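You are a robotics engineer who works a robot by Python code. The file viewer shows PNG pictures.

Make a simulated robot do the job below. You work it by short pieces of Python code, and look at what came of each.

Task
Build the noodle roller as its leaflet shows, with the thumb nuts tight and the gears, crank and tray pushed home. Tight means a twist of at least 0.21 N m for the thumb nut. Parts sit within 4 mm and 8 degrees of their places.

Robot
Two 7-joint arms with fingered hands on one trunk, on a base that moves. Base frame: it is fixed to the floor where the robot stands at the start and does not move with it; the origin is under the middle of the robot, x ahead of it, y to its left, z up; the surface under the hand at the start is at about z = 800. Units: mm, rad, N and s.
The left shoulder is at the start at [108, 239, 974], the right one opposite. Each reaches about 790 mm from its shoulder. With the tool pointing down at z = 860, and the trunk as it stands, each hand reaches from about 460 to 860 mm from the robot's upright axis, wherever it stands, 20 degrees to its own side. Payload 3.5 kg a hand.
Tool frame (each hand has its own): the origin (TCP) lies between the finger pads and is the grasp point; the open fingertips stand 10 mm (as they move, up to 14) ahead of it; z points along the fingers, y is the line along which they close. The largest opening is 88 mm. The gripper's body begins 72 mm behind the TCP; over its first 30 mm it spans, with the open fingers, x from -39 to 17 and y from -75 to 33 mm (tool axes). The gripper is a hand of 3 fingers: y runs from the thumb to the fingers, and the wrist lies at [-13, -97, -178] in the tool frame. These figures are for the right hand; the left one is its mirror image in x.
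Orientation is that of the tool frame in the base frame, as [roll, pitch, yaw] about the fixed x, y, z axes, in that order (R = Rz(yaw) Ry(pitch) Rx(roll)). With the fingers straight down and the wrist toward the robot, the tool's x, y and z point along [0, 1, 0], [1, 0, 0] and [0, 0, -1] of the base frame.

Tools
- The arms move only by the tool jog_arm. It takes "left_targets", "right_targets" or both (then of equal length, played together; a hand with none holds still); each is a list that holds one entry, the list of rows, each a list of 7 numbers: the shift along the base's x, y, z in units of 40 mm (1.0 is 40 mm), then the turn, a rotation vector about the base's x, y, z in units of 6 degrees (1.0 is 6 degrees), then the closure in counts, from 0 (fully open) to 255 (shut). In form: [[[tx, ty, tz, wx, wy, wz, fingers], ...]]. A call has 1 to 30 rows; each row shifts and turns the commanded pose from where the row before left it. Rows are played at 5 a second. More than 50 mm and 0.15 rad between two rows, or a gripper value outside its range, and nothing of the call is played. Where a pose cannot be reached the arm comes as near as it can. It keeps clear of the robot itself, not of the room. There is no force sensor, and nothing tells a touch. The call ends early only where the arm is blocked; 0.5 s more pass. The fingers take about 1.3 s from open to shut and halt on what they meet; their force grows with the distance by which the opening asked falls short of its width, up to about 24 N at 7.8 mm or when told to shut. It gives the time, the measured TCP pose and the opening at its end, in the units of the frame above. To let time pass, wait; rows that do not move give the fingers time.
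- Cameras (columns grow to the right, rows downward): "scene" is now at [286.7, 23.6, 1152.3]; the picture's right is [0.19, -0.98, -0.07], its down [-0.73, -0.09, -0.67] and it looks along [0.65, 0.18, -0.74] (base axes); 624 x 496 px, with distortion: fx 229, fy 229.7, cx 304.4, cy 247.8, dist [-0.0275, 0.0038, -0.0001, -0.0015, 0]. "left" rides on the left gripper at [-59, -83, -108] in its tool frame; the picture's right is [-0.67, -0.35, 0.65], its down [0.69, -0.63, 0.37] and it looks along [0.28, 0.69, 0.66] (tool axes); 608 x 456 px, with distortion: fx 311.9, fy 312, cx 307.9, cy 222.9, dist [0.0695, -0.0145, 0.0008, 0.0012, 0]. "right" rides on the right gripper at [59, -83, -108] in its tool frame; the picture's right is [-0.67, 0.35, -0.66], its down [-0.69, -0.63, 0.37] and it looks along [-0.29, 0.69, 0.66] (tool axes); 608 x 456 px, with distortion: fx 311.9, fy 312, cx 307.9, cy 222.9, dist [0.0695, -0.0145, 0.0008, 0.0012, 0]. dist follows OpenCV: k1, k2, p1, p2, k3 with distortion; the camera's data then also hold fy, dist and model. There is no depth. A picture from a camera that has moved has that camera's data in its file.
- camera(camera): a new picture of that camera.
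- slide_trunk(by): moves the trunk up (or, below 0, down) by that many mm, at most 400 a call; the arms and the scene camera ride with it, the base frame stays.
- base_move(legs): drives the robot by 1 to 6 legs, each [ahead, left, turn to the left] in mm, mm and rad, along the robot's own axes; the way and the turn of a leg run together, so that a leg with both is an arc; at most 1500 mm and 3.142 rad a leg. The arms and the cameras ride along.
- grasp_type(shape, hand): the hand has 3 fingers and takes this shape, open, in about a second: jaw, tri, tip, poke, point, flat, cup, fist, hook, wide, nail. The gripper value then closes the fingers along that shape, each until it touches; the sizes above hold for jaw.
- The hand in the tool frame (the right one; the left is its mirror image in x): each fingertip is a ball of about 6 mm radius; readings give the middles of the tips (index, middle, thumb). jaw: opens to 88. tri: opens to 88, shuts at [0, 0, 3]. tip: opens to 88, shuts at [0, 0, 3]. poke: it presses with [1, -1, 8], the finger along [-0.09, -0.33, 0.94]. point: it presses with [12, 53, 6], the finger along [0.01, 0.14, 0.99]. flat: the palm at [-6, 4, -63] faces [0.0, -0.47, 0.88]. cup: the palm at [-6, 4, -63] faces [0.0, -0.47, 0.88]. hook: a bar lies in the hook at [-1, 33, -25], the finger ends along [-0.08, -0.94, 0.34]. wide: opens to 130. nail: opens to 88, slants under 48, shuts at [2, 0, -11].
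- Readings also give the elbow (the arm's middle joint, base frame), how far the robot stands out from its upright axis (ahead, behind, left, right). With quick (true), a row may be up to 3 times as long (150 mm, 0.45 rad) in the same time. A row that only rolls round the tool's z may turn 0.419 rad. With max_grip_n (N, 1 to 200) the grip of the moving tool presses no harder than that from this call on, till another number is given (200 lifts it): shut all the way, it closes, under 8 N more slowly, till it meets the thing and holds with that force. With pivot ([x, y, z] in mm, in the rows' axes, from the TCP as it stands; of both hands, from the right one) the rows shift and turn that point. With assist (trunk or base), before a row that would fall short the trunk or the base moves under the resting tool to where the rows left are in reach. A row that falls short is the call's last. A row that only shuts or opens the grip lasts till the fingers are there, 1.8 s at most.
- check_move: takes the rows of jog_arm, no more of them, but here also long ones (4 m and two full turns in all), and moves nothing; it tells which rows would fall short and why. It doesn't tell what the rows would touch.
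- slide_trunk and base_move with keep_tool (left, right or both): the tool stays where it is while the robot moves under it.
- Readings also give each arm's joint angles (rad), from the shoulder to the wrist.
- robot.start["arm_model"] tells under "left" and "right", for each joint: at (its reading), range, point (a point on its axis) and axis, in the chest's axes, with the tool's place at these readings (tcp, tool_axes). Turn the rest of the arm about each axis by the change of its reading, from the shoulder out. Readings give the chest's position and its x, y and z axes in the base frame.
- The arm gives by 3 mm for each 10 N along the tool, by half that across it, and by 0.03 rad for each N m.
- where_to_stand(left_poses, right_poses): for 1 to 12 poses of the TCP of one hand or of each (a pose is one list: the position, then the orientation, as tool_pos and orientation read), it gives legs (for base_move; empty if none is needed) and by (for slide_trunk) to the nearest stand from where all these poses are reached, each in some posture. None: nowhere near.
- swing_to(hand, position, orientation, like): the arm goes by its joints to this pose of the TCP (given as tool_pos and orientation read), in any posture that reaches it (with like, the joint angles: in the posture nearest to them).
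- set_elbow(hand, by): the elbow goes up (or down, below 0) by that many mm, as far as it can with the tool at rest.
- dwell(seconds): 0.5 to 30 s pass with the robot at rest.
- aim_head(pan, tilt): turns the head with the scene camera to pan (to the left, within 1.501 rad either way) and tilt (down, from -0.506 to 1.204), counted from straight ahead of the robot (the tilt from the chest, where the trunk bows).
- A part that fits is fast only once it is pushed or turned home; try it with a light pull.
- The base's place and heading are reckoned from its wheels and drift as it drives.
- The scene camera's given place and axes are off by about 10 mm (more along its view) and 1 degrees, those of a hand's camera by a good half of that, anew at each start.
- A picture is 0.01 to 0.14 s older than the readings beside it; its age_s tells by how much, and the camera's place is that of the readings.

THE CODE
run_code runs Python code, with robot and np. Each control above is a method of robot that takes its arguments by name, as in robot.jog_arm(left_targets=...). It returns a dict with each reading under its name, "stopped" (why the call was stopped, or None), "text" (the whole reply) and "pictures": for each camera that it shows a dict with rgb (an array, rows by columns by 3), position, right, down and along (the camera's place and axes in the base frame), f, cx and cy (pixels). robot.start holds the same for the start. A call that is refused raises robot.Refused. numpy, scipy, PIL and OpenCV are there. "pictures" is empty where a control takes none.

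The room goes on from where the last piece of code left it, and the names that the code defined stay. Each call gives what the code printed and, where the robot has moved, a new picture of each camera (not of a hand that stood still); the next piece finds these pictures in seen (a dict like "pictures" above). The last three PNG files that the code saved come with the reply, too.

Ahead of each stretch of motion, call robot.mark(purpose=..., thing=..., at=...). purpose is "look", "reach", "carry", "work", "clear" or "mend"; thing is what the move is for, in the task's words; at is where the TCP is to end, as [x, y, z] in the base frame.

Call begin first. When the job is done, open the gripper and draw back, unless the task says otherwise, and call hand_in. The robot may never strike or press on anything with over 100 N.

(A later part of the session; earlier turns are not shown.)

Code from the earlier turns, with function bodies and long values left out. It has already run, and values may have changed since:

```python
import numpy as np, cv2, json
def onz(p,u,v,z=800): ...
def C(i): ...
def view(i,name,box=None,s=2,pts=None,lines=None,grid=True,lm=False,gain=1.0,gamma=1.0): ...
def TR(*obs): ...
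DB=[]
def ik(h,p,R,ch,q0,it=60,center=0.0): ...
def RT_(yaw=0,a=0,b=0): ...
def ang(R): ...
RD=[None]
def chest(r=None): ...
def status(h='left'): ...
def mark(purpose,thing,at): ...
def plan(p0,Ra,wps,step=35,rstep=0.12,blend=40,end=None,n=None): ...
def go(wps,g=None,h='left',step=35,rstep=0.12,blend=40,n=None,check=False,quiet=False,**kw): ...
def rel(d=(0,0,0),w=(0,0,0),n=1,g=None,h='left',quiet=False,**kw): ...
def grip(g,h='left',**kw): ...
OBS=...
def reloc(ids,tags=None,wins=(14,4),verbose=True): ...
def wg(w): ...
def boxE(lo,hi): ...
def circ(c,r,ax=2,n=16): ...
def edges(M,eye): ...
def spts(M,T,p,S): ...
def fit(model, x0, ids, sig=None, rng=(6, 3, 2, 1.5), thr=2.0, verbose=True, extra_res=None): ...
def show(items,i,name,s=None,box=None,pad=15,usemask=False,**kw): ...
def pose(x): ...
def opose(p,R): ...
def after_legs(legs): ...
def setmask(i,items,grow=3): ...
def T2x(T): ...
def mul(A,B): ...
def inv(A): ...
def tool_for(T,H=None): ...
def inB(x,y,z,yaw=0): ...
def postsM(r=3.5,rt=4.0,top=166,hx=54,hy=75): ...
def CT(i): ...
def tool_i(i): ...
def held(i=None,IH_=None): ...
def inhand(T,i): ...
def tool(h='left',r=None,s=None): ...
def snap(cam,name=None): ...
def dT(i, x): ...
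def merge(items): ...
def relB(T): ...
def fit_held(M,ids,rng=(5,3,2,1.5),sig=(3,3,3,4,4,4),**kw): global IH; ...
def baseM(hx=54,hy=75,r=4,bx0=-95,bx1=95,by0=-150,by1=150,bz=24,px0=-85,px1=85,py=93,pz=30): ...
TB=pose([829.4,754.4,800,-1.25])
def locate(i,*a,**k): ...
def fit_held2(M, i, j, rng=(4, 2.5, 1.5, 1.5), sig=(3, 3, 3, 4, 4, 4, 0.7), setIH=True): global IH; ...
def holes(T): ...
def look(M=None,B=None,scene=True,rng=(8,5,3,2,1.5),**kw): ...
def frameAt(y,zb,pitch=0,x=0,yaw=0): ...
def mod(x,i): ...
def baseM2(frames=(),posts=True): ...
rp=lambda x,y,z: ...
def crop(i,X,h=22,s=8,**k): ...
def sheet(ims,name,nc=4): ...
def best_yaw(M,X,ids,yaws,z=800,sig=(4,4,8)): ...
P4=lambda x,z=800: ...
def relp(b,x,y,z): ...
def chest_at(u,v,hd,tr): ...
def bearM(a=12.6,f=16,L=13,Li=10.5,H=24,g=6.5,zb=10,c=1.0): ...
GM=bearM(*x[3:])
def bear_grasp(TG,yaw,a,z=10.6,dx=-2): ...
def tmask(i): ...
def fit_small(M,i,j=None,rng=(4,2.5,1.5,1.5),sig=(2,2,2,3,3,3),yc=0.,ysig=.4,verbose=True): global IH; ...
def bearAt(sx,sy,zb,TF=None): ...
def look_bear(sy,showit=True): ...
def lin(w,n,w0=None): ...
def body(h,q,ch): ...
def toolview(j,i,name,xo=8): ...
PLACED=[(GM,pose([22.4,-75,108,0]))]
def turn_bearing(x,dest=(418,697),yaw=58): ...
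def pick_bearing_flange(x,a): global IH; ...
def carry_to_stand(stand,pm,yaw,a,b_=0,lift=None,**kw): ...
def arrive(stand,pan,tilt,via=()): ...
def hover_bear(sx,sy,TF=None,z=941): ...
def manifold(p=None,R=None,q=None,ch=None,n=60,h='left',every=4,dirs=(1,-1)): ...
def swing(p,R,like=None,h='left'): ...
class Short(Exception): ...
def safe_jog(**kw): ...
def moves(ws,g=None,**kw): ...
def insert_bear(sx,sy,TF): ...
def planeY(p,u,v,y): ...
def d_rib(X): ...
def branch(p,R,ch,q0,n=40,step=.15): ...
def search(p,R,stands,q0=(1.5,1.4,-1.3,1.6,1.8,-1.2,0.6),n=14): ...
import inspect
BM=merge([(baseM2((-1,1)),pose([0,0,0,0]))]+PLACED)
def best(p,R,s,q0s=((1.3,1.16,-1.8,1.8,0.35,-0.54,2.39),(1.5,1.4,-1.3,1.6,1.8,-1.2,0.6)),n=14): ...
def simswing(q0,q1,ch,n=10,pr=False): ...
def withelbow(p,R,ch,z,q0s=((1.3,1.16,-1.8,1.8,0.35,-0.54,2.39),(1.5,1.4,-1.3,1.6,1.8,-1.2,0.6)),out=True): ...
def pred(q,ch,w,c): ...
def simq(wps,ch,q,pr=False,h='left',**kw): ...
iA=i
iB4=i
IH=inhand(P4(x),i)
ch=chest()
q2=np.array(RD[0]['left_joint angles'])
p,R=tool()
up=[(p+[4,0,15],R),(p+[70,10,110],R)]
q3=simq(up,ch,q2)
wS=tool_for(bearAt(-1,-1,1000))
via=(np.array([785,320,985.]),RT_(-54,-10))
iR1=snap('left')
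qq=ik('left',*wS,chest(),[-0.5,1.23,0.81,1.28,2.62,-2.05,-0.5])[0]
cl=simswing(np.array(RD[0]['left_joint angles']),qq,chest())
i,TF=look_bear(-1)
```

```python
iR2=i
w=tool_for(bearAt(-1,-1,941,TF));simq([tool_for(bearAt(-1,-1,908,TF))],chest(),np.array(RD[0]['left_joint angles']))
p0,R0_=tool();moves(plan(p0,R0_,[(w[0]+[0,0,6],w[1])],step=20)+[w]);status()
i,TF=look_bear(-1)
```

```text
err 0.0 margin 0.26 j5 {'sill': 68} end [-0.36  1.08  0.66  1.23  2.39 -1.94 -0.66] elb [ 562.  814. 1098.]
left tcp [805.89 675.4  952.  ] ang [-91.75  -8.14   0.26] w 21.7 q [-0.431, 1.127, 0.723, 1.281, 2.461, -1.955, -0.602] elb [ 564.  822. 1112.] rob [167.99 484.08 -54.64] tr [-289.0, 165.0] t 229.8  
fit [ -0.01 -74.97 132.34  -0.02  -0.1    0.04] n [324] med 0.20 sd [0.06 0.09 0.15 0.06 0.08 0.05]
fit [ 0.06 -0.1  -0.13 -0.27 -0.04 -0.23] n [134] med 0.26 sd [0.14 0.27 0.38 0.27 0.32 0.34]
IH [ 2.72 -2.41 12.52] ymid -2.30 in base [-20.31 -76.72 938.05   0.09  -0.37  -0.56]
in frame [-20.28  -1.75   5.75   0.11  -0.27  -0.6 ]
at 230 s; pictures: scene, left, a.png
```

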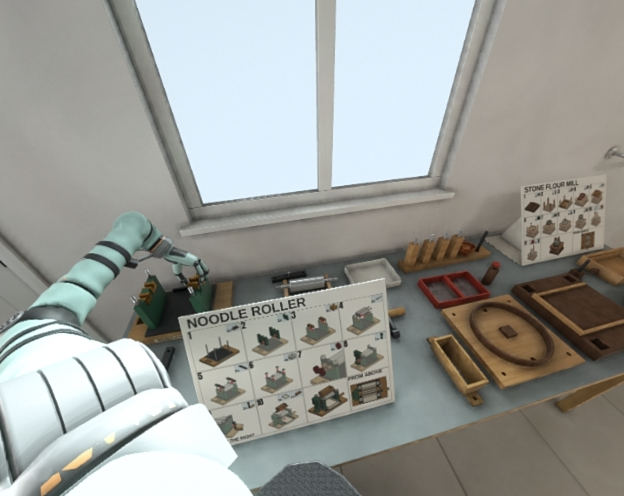

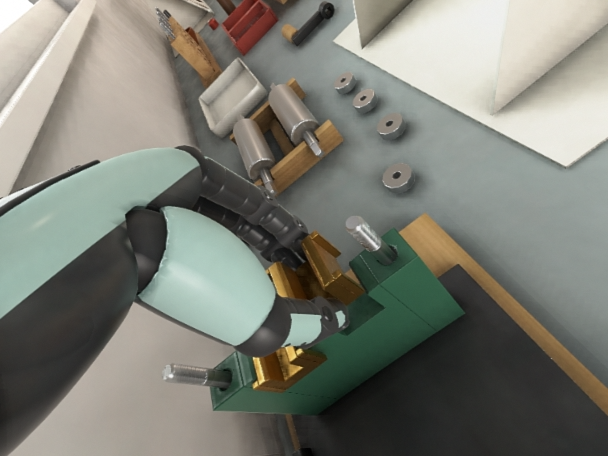

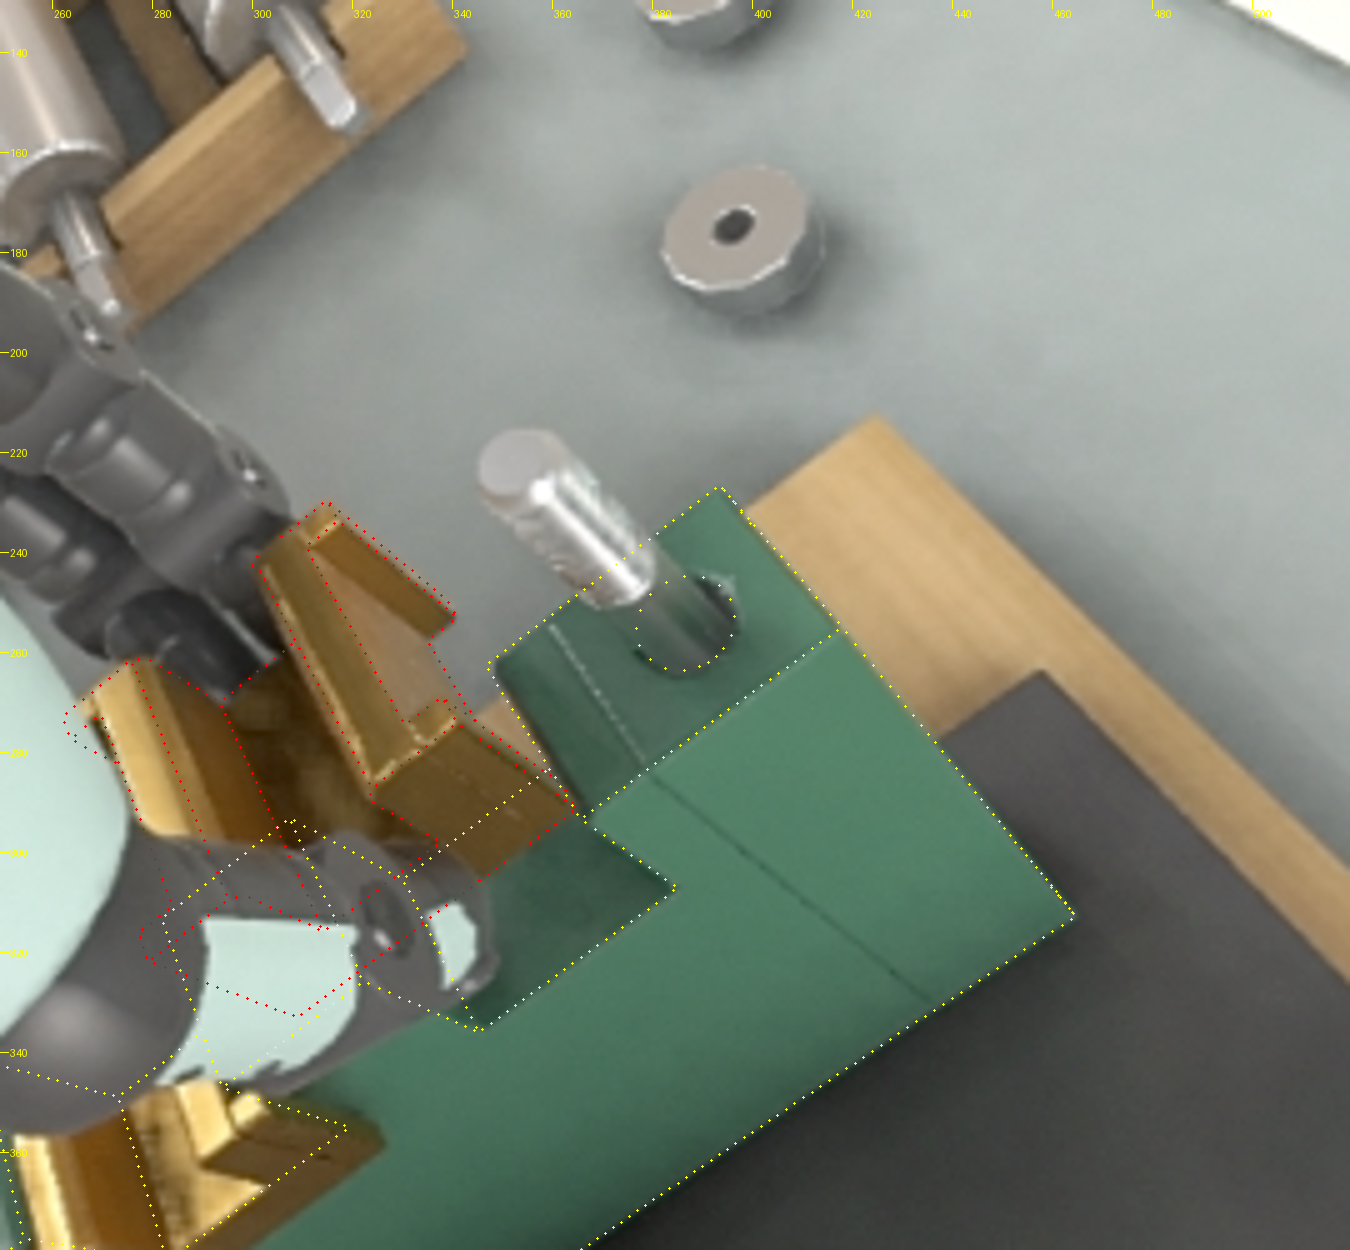

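```python
iR3=i
print(DB[i]['d'][:3],DB[iR2]['d'][:3])
w1=tool_for(bearAt(-1,-1,936,TF));moves(lin(w1,3))
i,TF=look_bear(-1,False);e=T2x(mul(inv(TF),held(i)))
if abs(e[0]+22.3)<.9 and abs(e[1])<.9: print(insert_bear(-1,-1,TF))
i,TF=look_bear(-1)
```

```text
[-0.27  1.12 -0.15] [ 0.17 -1.13 -2.29]
fit [ -0.03 -74.9  132.35   0.    -0.09  -0.02] n [311] med 0.16 sd [0.06 0.09 0.14 0.06 0.08 0.05]
fit [-0.07  0.22  0.14  0.21  0.05 -0.08] n [129] med 0.26 sd [0.14 0.27 0.38 0.25 0.31 0.33]
IH [ 2.63 -2.63 12.4 ] ymid -2.60 in base [-22.62 -74.17 937.63  -0.12   0.1   -0.16]
in frame [-22.58   0.74   5.32  -0.12   0.19  -0.14]
fit [ -0.05 -75.05 131.93  -0.04  -0.04  -0.04] n [331] med 0.17 sd [0.06 0.08 0.15 0.06 0.07 0.05]
fit [ 0.7  -2.73 -4.7   0.49  1.34 -1.41] n [72] med 0.22 sd [0.19 0.3  0.51 0.41 0.48 1.09]
IH [ 4.04  0.17 16.9 ] ymid 0.92 in base [-21.47 -79.25 924.61   0.94   1.39  -0.89]
in frame [-21.43  -4.21  -7.3    0.98   1.43  -0.86]
aim [803.47 679.4  925.67]
left tcp [804.24 675.84 927.4 ] ang [-92.5   -6.93   2.44] w 17.5 q [-0.41, 1.087, 0.695, 1.29, 2.374, -1.927, -0.653] elb [ 558.  820. 1100.] rob [167.97 483.98 -54.64] tr [-289.0, 165.0] t 233.4  
True
fit [ -0.01 -74.86 131.95   0.11  -0.04  -0.09] n [331] med 0.26 sd [0.06 0.08 0.12 0.06 0.06 0.05]
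fit [ 0.95 -2.42 -2.52  0.23 -1.4  -3.74] n [92] med 0.28 sd [0.24 0.27 0.48 0.39 0.5  0.57]
IH [ 5.35  2.66 19.17] ymid 3.10 in base [-20.08 -80.57 908.42   0.04  -1.63  -3.67]
in frame [-20.1   -5.63 -23.52  -0.08  -1.58  -3.58]
at 233 s; pictures: scene, left, a.png
```

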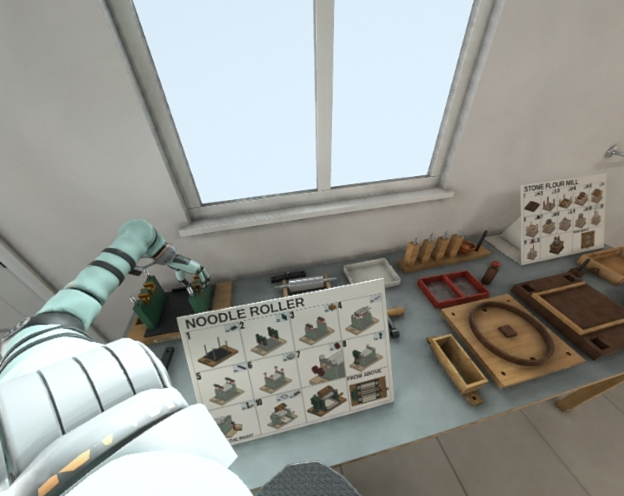

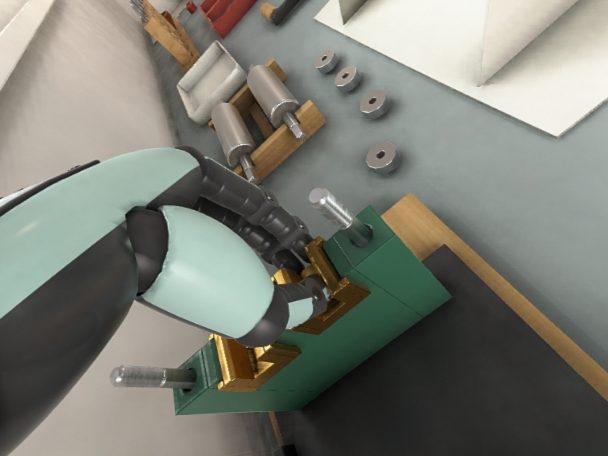

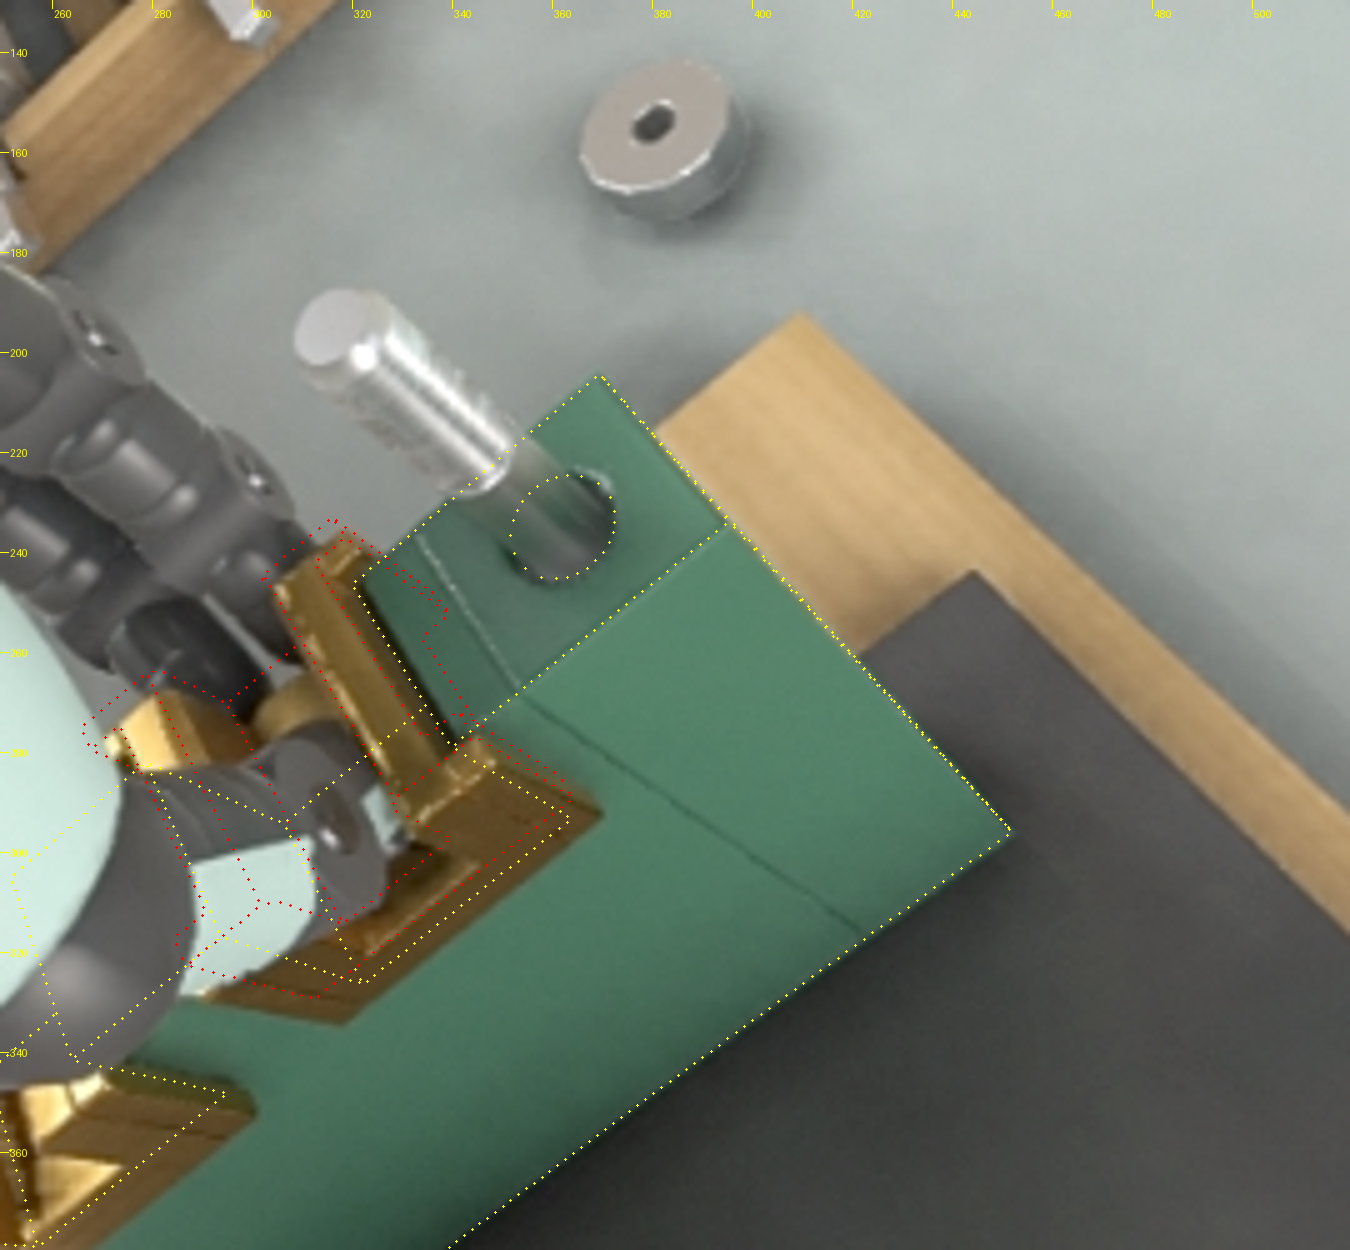

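```python
p,R=tool();mark("clear","bearing",p+[0,0,80])
grip(wg(46));print(RD[0]['left_fingertips'])
i=snap('left');setmask(i,[]);locate(i,BM,verbose=False)
Tb=mul(TB,pose([-22.3,-75,108,0]));DB[i]['mask']=tmask(i)
GMo=dict(GM)
x=fit(lambda x,k:(GM,mul(Tb,pose(x))),np.zeros(6),[i],sig=[1,.7,3,2,2,2],rng=(4,3,2,1.5))
show([(GM,mul(Tb,pose(x)))],i,'a.png',box=(210,190,420,400),s=5,gamma=.75)
```

```text
left tcp [802.8  680.82 925.7 ] ang [-92.61  -6.99   2.38] w 46.4 q [-0.414, 1.082, 0.696, 1.288, 2.372, -1.929, -0.66] elb [ 558.  819. 1101.] rob [168.01 484.18 -54.64] tr [-289.0, 165.0] t 234.6  
[[-4.9, 28.3, 4.1], [9.9, 28.8, 3.8], [0.9, -29.9, 3.0]]
fit [-0.5   0.28 -0.02  0.06  0.24 -0.51] n [140] med 0.26 sd [0.19 0.25 0.4  0.28 0.39 0.36]
at 235 s; pictures: scene, left, a.png
```

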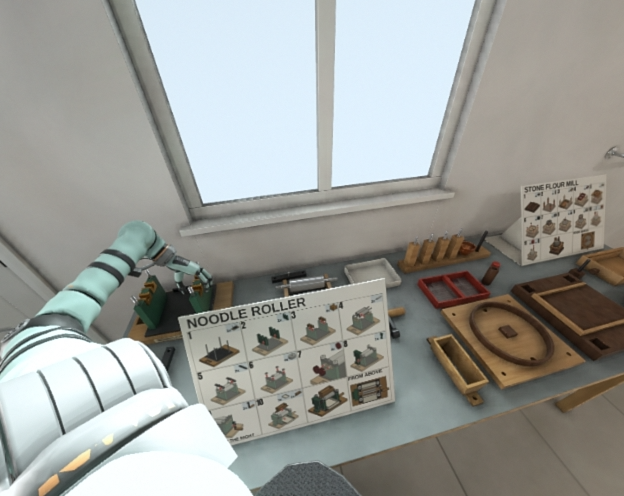

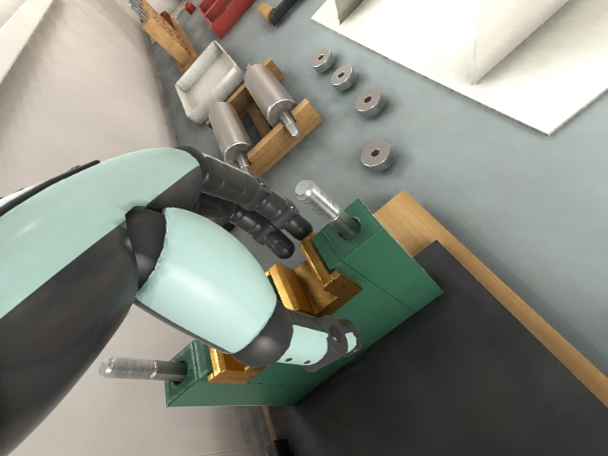

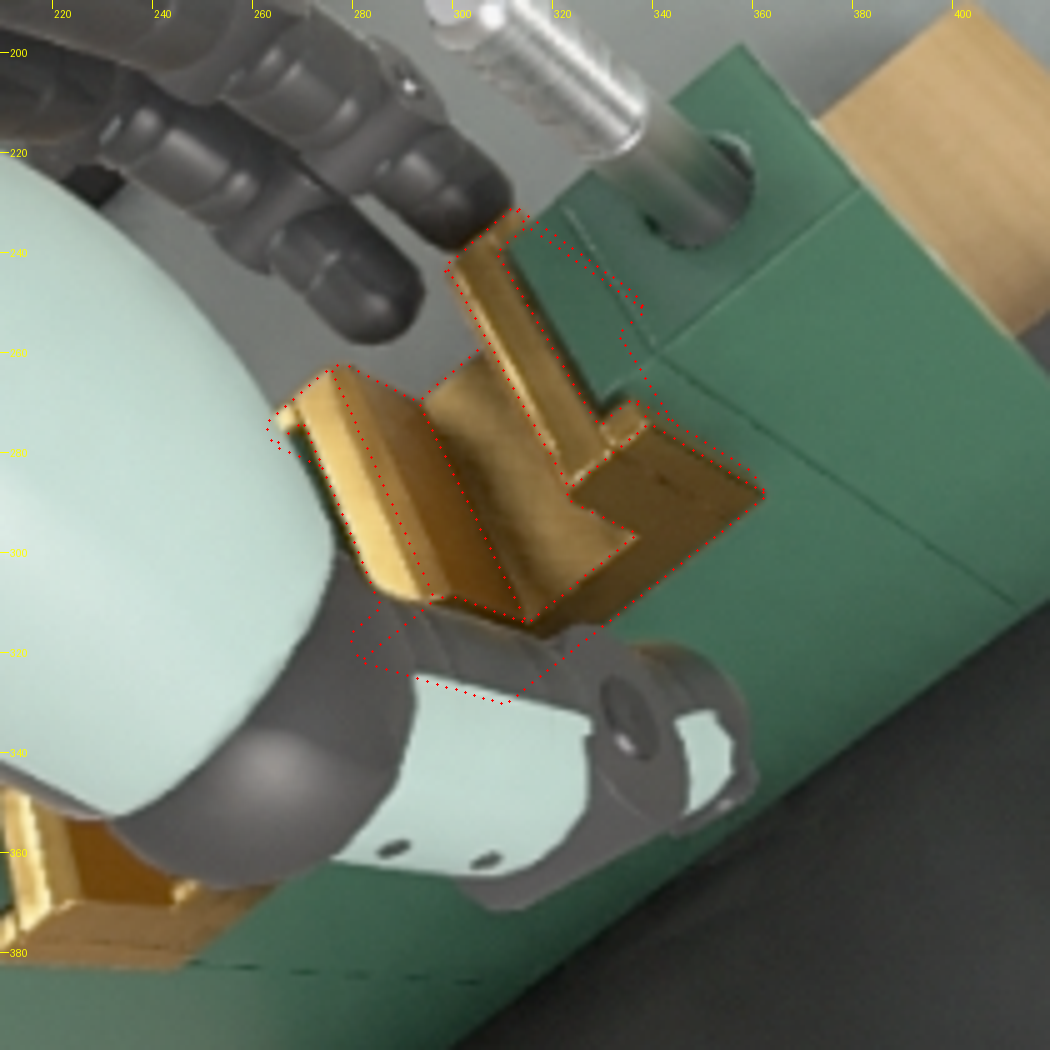

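```python
PLACED.append((GM,pose([-22.6,-75,108,0])))
BM=merge([(baseM2((-1,1)),pose([0,0,0,0]))]+PLACED)
print(iA,iB4,iR1,iR2,iR3)
view(iA,'a.png',(420,265,608,456),5.5,gamma=.8)
view(iR1,'b.png',(290,225,520,456),4.5,gamma=.8)
view(iR2,'c.png',(250,95,380,230),8,gamma=.8)
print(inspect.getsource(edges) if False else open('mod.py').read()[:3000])
```

```text
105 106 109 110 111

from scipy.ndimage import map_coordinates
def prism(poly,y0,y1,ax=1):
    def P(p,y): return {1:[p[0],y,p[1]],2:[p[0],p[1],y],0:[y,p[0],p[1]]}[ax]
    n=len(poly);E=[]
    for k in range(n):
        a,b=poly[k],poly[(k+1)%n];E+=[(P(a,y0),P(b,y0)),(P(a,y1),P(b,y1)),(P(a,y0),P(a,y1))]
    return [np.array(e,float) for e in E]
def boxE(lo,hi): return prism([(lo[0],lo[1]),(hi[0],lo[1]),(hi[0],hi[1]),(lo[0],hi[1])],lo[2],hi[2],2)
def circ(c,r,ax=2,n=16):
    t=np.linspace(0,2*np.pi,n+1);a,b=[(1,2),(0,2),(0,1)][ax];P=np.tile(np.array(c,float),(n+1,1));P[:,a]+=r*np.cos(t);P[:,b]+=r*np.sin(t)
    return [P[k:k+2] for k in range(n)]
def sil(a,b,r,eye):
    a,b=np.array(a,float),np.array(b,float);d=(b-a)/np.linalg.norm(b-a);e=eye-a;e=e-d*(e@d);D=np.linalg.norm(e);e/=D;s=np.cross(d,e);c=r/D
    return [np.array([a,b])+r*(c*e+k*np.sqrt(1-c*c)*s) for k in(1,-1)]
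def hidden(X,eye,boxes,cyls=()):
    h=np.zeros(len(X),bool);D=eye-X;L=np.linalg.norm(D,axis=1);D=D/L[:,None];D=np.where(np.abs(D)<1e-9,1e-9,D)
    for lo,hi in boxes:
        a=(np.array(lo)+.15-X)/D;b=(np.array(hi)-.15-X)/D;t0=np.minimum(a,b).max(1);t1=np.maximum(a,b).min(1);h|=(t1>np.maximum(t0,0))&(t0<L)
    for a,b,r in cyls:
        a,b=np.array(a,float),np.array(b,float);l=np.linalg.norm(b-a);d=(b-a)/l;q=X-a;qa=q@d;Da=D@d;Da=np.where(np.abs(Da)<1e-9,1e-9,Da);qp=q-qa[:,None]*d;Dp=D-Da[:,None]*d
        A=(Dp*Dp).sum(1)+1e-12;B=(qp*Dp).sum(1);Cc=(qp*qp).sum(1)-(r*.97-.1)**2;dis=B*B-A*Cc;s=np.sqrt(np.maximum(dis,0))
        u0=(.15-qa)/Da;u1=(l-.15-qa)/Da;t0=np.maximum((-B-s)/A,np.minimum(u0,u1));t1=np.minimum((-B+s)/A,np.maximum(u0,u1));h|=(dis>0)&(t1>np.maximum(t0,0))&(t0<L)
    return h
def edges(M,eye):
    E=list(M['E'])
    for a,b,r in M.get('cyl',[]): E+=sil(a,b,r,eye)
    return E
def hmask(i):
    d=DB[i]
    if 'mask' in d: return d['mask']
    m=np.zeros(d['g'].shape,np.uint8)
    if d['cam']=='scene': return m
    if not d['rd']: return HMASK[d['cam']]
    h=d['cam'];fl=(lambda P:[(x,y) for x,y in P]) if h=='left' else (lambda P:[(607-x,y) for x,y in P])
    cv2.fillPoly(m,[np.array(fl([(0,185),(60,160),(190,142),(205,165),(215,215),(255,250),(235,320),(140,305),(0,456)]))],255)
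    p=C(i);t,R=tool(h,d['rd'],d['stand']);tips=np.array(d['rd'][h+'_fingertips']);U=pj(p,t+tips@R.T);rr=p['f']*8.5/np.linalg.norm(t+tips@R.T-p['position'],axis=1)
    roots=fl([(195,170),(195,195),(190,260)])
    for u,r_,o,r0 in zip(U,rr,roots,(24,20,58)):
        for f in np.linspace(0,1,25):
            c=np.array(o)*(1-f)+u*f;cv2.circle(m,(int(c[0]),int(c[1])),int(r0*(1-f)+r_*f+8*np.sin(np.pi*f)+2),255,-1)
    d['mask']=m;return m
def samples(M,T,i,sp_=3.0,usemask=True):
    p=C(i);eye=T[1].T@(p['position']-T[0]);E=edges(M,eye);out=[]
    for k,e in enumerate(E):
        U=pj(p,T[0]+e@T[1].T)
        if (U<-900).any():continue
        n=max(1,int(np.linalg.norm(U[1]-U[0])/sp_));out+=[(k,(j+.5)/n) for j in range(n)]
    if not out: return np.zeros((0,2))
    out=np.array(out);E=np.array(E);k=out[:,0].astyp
at 235 s; pictures: a.png, b.png, c.png
```

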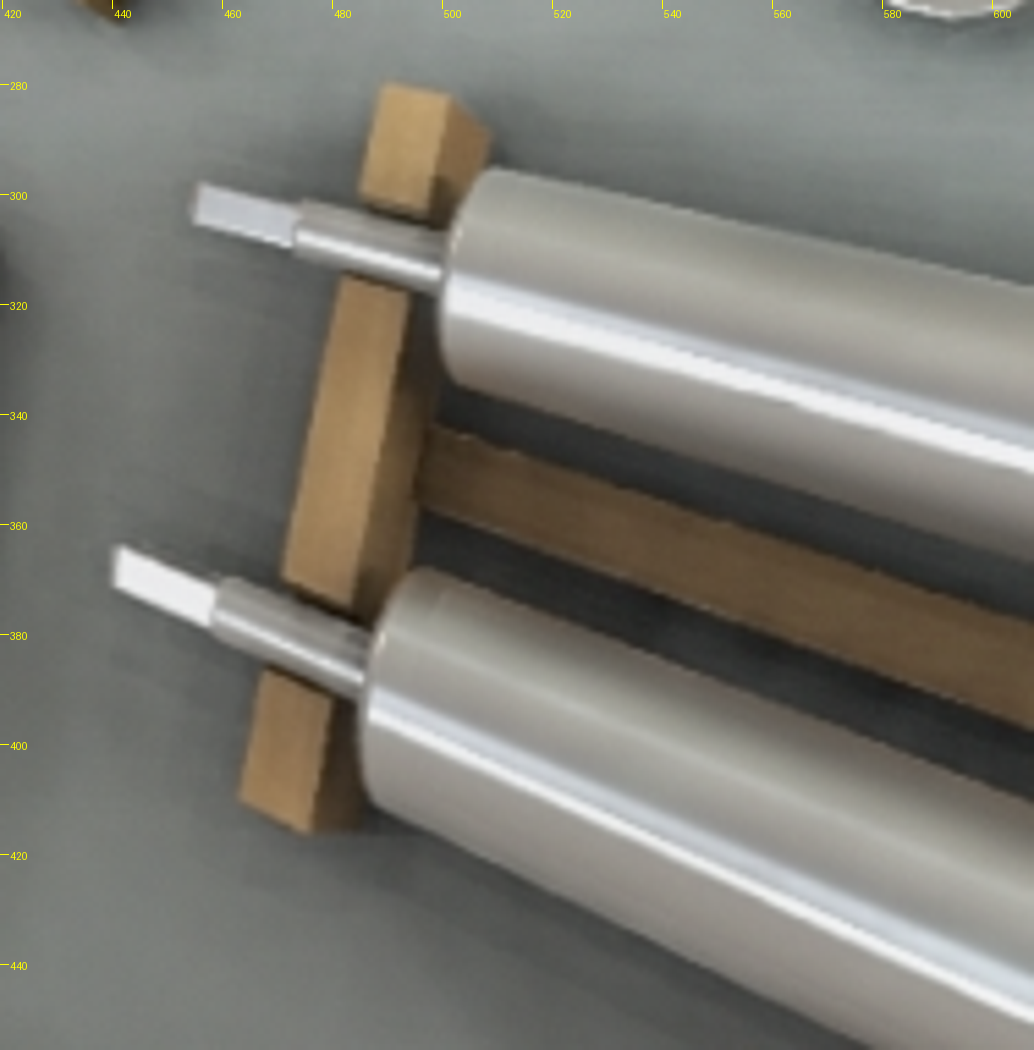

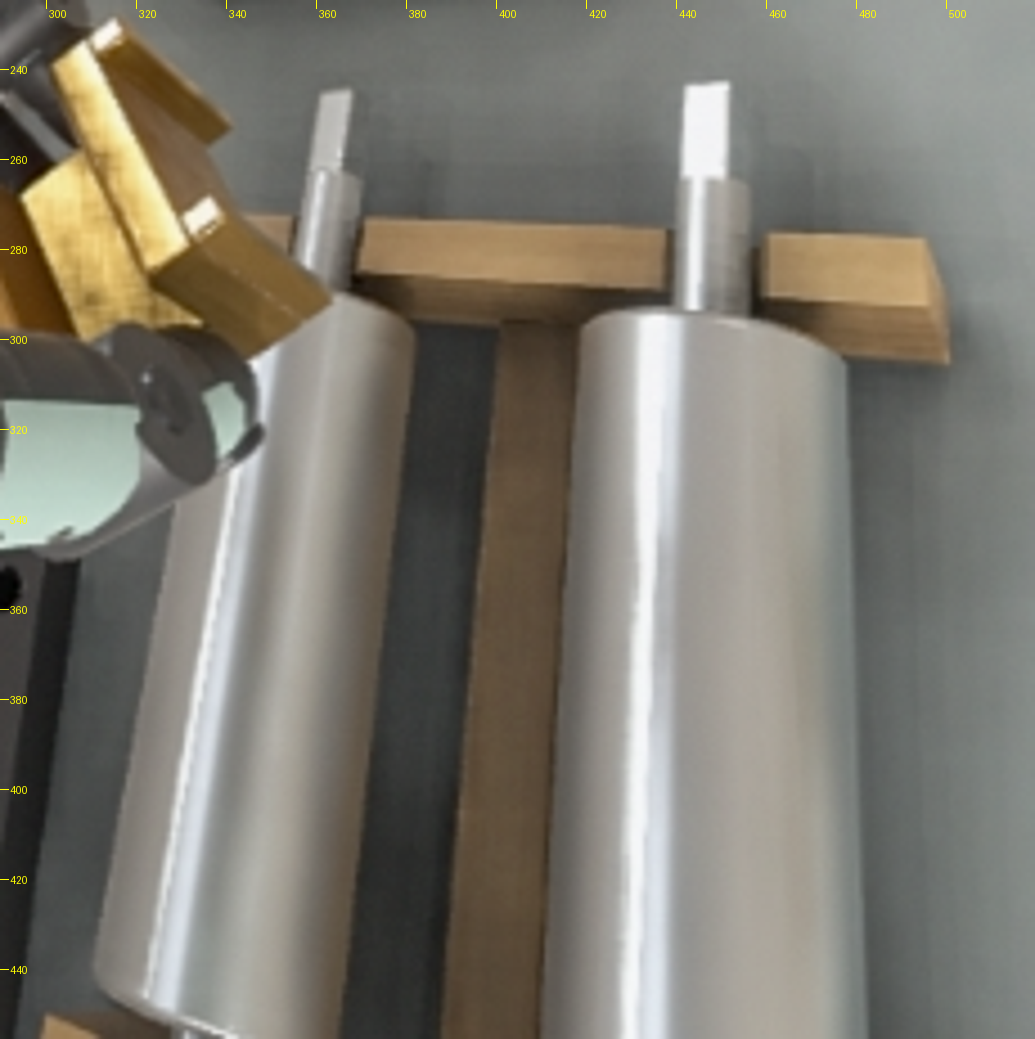

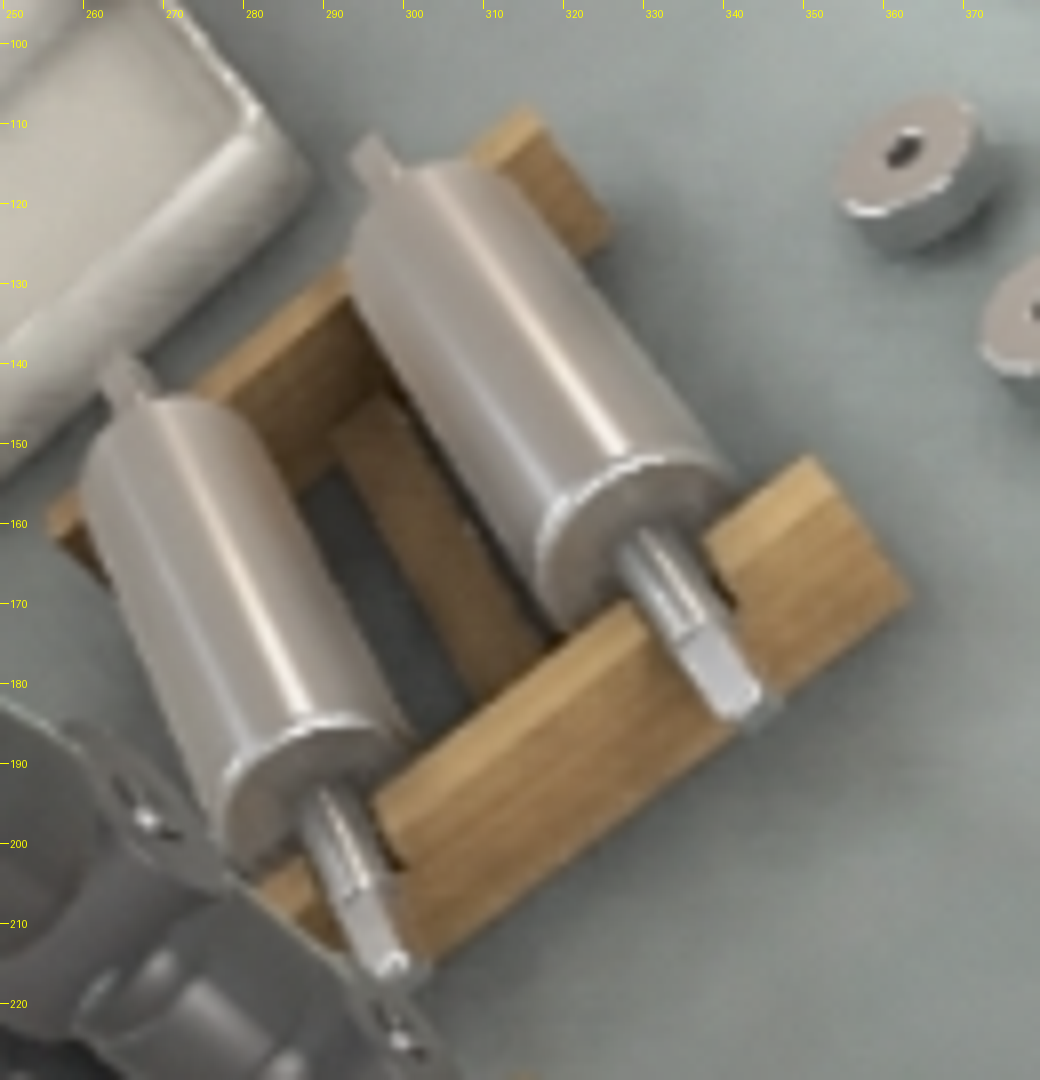

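```python
def rollerM(rb=20,hb=58,rs=6,hs=92,sq=4.2,hq=110,sqE=True):
    E=circ([0,hb,0],rb,1,24)+circ([0,-hb,0],rb,1,24)+circ([0,hs,0],rs,1,10)+circ([0,-hs,0],rs,1,10)
    if sqE: E+=boxE([-sq,hs,-sq],[sq,hq,sq])+boxE([-sq,-hq,-sq],[sq,-hs,sq])
    return dict(E=E,cyl=[([0,-hb,0],[0,hb,0],rb),([0,hb,0],[0,hs,0],rs),([0,-hs,0],[0,-hb,0],rs)],box=[([-sq,-hq,-sq],[sq,hq,sq])])
for k in (109,): 
    DB[k].pop('mask',None);setmask(k,[(GM,held(k,IH_=(np.array([2.7,-2.4,12.3]),IH[1])))],6)
reloc([105,106,107,109],wins=(8,4),verbose=False)
for k,uvs in {105:[(455,302),(500,313),(441,368),(485,391)],109:[(447,243),(447,264),(364,245)]}.items():
    print(k,[onz(C(k),*uv,831).round(1) for uv in uvs])
print([onz(C(110),*uv,829).round(1) for uv in [(343.5,183),(331,161.5),(300,216),(290.5,195)]])
```

```text
105 [array([755.7, 233.9, 831. ]), array([757.2, 279.6, 831. ]), array([831.5, 230.1, 831. ]), array([837.4, 274.6, 831. ])]
109 [array([756.1, 234.2, 831. ]), array([756.6, 253.8, 831. ]), array([833.7, 229.9, 831. ])]
[array([764.3, 452.9, 829. ]), array([758.5, 400.8, 829. ]), array([840.1, 448.1, 829. ]), array([836.8, 399. , 829. ])]
at 235 s; pictures: none, as the robot has not moved
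```

```python
ids=[105,106,107,109,110,111]
def two(x,k):
    M=rollerM(*x[10:16]);return merge2([(M,pose([x[0],x[1],x[2],x[3],x[4],0])),(M,pose([x[5],x[6],x[7],x[8],x[9],0]))]),pose([0,0,0,0])
def merge2(items):
    M=merge(items);M['box']=[];return M
x0=[760,343,829,-2.2,0,836,339,829,-2.2,0,20,60,6,90,4.2,110]
xr=fit(two,x0,ids,sig=[3,3,3,2,10]*2+[2,3,1,3,.5,3],rng=(4,3,2,1.5))
xr=fit(two,xr,ids,sig=[3,3,3,2,10]*2+[2,3,1,3,.5,3],rng=(2,1.5))
show([two(xr,0)],109,'a.png',box=(290,225,520,456),s=4.5,gamma=.8);show([two(xr,0)],110,'b.png',box=(250,95,380,230),s=8,gamma=.8);show([two(xr,0)],107,'c.png',box=(20,290,230,456),s=5,gamma=.8)
```

```text
fit [760.81 345.03 828.97  -3.04   9.05 836.99 340.96 828.84  -3.71  11.97  20.62  60.7    5.59  91.2    4.18 110.55] n [275, 202, 158, 245, 141, 175] med 0.36 sd [0.06 0.11 0.07 0.05 0.72 0.08 0.11 0.09 0.07 2.09 0.04 0.11 0.06 0.16 0.05 0.22]
fit [760.78 345.13 828.93  -2.98   9.16 837.   341.02 828.82  -3.72  13.26  20.61  60.75   5.71  91.31   4.19 110.34] n [272, 203, 162, 243, 145, 174] med 0.33 sd [0.06 0.11 0.08 0.05 0.71 0.09 0.1  0.09 0.07 2.04 0.04 0.1  0.06 0.15 0.05 0.19]
at 235 s; pictures: a.png, b.png, c.png
```

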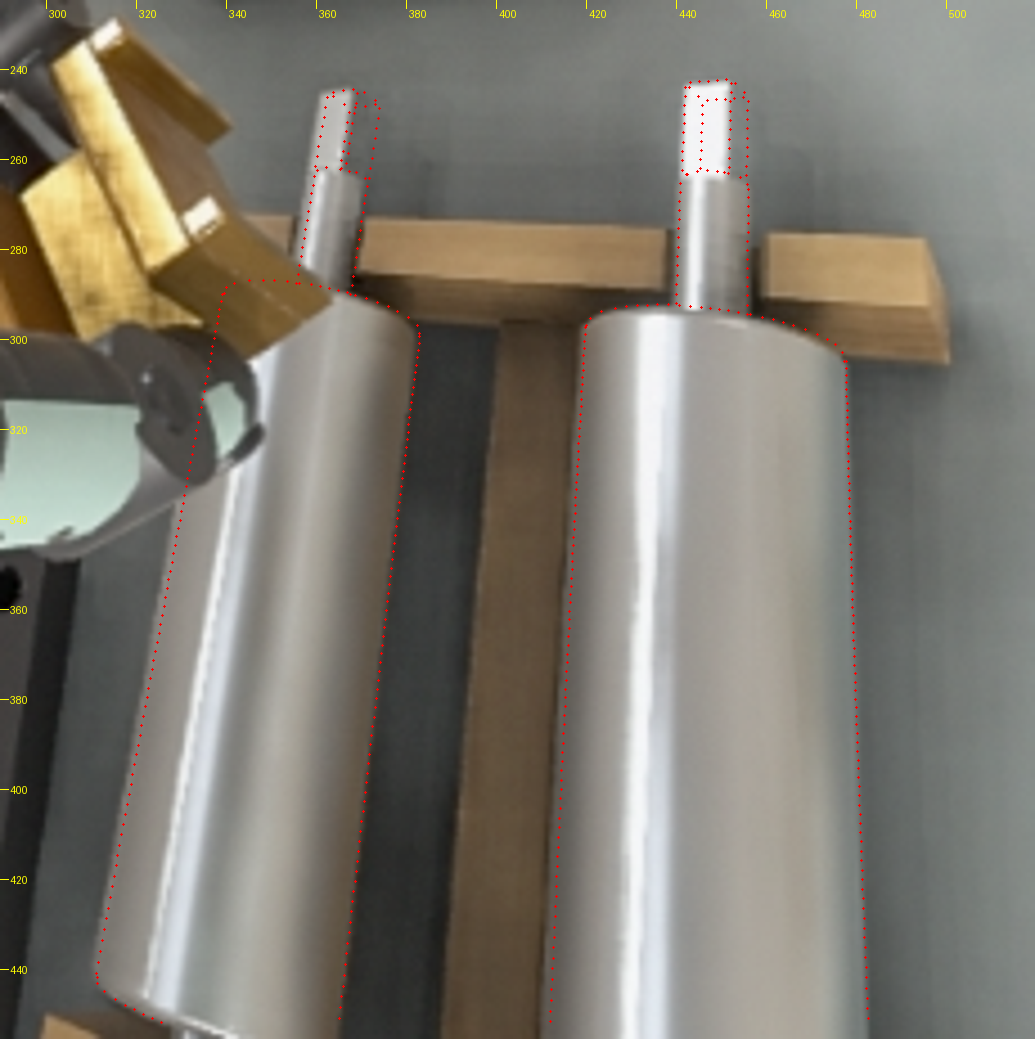

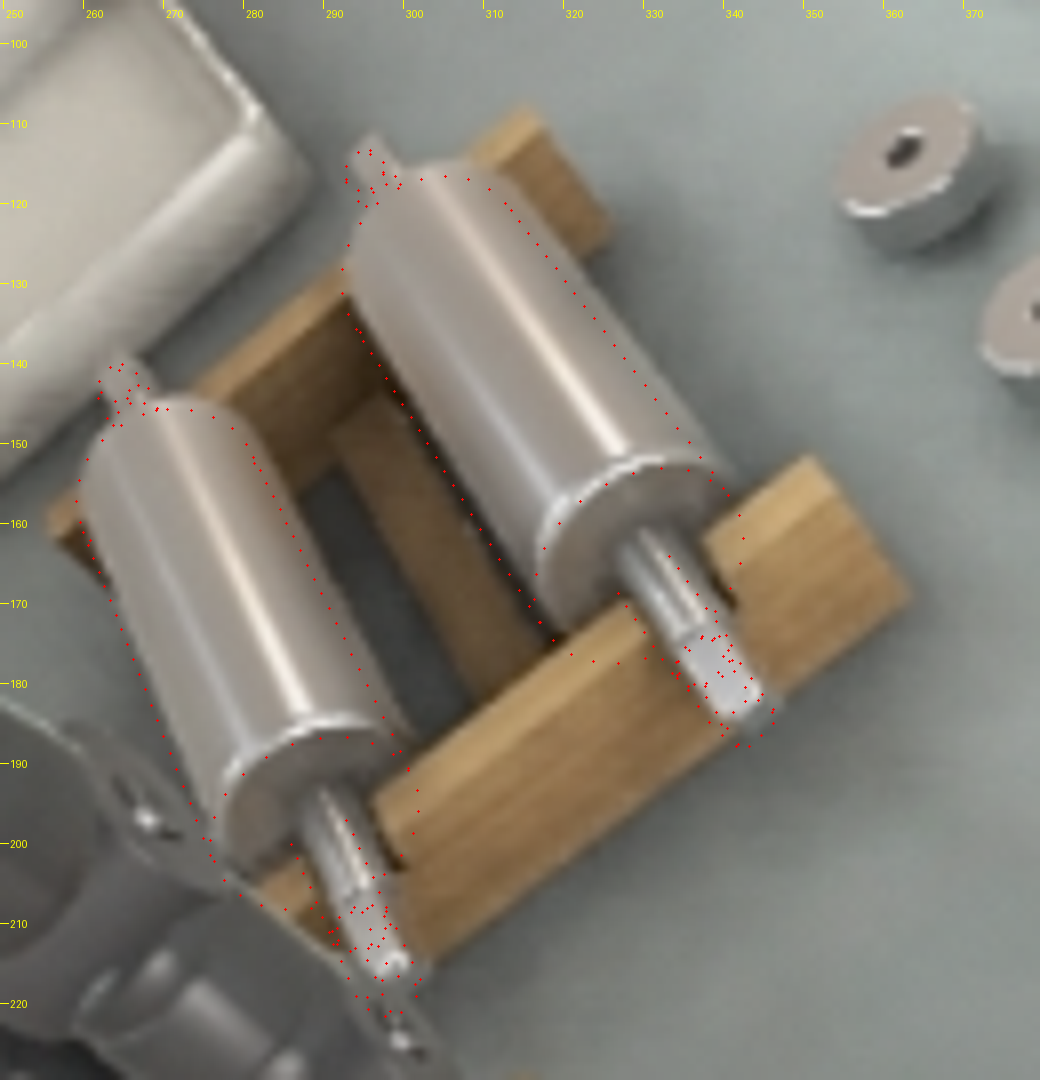

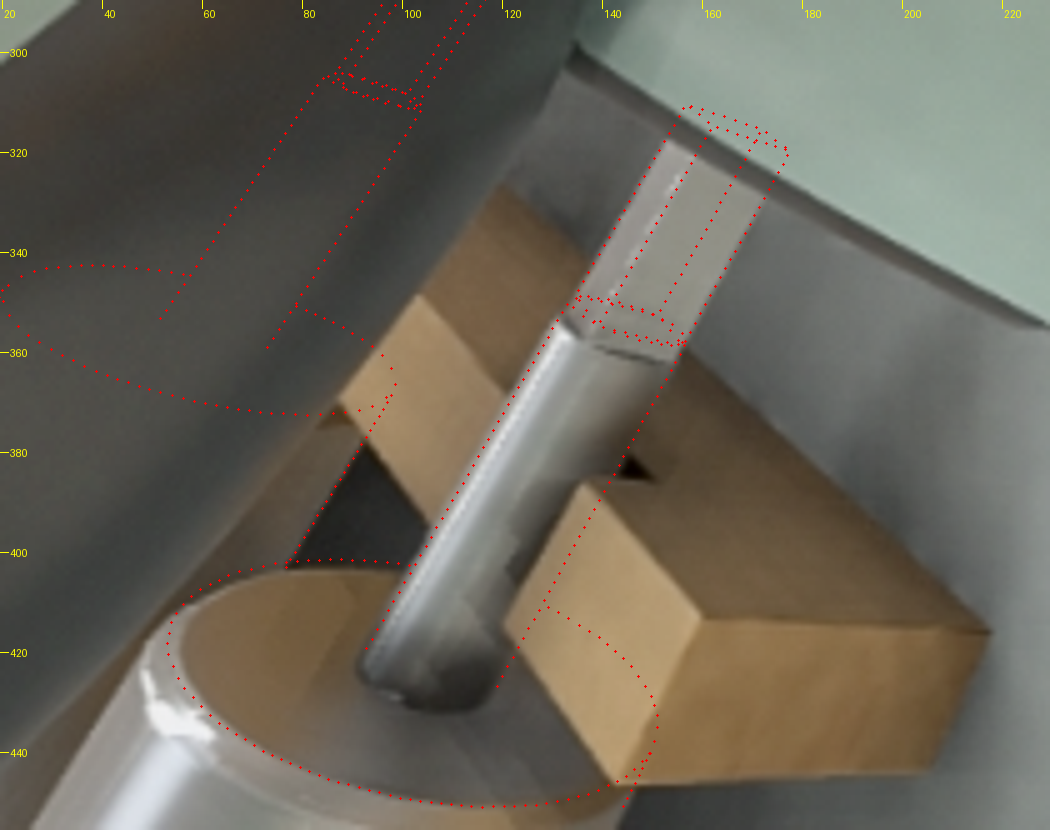

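```python
print(TR((105,496,358),(109,400,296)),TR((105,498,342),(109,419,296)))
print('rack top',TR((105,489,280),(109,495.5,277.5)),TR((105,500.5,282),(109,498,293)),TR((105,509,288.5),(109,500.5,305)))
for z in (800,804,808): print(z,[onz(C(109),*uv,z).round(1) for uv in [(395,380),(414,380)]],[onz(C(105),*uv,z).round(1) for uv in [(560,381),(560,364)]])
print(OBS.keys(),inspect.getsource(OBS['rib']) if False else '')
Q0S=((1.3,1.16,-1.8,1.8,0.35,-0.54,2.39),(1.5,1.4,-1.3,1.6,1.8,-1.2,0.6),(0.9,1.3,-.83,1.96,1.13,-1.32,1.49),(-.3,1.2,.6,1.7,.9,-1.5,1.5))
tg={'pick1':(np.array([761,345,829.]),RT_(-3,0,12)),'put1':(np.array([852,754,924.]),RT_(-1,0,3)),'up1':(np.array([852,754,1005.]),RT_(-1,0,3)),'pick2':(np.array([837,341,829.]),RT_(-3,0,-28)),'put2':(np.array([807,754,924.]),RT_(-1,0,-43))}
for s in [(168,484,-55,-289)]+[(170,v,h,tr) for v in (450,520,590) for h in (-25,-35,-45) for tr in (-240,-289)]:
    out=[]
    for k,(p,R) in tg.items():
        a=best(p,R,s,Q0S,n=12);out.append('%s:'%k+('--' if a is None else 'c%d m%.2f e%d'%(a[3],a[2],a[1][2])))
    print(s,out)
```

```text
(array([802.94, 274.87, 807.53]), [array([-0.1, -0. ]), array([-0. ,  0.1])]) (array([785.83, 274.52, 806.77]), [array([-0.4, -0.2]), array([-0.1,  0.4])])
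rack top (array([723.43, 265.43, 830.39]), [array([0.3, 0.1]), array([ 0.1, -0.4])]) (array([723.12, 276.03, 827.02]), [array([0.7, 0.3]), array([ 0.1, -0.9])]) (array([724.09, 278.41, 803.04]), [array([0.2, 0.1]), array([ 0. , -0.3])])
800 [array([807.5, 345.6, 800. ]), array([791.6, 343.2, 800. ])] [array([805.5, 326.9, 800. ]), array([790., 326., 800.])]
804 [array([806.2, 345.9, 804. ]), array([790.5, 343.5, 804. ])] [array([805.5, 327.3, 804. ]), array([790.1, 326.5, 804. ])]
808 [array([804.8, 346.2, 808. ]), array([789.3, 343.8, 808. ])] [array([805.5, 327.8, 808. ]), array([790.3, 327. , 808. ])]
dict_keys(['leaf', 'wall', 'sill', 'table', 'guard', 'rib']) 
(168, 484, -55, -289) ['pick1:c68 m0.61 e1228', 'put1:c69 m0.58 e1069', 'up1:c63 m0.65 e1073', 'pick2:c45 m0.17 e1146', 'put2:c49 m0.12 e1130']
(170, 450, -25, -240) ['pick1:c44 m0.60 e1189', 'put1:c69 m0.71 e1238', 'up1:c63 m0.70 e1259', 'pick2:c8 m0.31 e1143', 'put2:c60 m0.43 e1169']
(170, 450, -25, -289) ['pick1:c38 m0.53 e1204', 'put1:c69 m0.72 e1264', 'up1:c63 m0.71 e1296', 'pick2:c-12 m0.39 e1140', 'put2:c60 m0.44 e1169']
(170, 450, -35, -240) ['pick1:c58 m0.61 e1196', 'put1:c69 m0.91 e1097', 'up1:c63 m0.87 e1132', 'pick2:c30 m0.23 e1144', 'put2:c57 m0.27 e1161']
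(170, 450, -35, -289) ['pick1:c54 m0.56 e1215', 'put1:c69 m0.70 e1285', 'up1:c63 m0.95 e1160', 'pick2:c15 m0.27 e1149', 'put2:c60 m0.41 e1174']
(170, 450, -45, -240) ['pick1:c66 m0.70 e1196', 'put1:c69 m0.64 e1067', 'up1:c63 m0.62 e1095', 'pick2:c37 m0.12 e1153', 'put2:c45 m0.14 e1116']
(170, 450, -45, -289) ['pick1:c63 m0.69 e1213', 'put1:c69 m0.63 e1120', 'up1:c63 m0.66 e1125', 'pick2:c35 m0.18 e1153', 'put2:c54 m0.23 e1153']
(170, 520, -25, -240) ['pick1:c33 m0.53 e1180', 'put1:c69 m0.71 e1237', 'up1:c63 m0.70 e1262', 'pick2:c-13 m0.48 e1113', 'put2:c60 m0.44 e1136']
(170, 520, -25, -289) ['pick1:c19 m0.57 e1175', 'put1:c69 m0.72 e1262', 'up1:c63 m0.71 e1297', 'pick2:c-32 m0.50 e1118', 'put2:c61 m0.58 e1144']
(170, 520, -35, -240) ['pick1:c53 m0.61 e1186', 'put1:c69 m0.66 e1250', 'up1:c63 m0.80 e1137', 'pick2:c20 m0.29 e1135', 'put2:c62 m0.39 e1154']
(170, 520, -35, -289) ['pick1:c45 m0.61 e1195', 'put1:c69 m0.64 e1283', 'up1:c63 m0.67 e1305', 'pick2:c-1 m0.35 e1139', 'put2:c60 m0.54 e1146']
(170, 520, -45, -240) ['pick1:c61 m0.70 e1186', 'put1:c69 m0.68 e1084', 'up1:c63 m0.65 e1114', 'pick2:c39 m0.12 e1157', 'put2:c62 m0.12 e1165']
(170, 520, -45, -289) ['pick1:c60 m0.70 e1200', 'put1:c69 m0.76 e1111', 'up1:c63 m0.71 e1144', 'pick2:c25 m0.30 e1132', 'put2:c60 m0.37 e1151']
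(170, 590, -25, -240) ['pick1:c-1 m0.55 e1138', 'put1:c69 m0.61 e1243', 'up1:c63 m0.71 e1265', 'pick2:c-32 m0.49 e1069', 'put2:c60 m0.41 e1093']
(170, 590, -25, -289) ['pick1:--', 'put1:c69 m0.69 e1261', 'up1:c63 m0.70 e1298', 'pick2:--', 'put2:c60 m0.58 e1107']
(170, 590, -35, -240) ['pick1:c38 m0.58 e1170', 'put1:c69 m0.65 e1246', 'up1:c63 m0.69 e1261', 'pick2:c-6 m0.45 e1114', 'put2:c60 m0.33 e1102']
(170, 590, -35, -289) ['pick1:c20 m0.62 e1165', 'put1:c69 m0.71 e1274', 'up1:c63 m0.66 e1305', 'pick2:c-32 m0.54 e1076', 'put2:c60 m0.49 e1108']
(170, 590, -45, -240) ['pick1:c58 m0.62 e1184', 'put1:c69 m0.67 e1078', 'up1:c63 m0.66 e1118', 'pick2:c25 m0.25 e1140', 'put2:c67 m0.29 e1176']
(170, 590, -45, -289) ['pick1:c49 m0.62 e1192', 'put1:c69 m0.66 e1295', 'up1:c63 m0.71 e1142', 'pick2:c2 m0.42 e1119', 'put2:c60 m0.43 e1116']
at 235 s; pictures: none, as the robot has not moved
```

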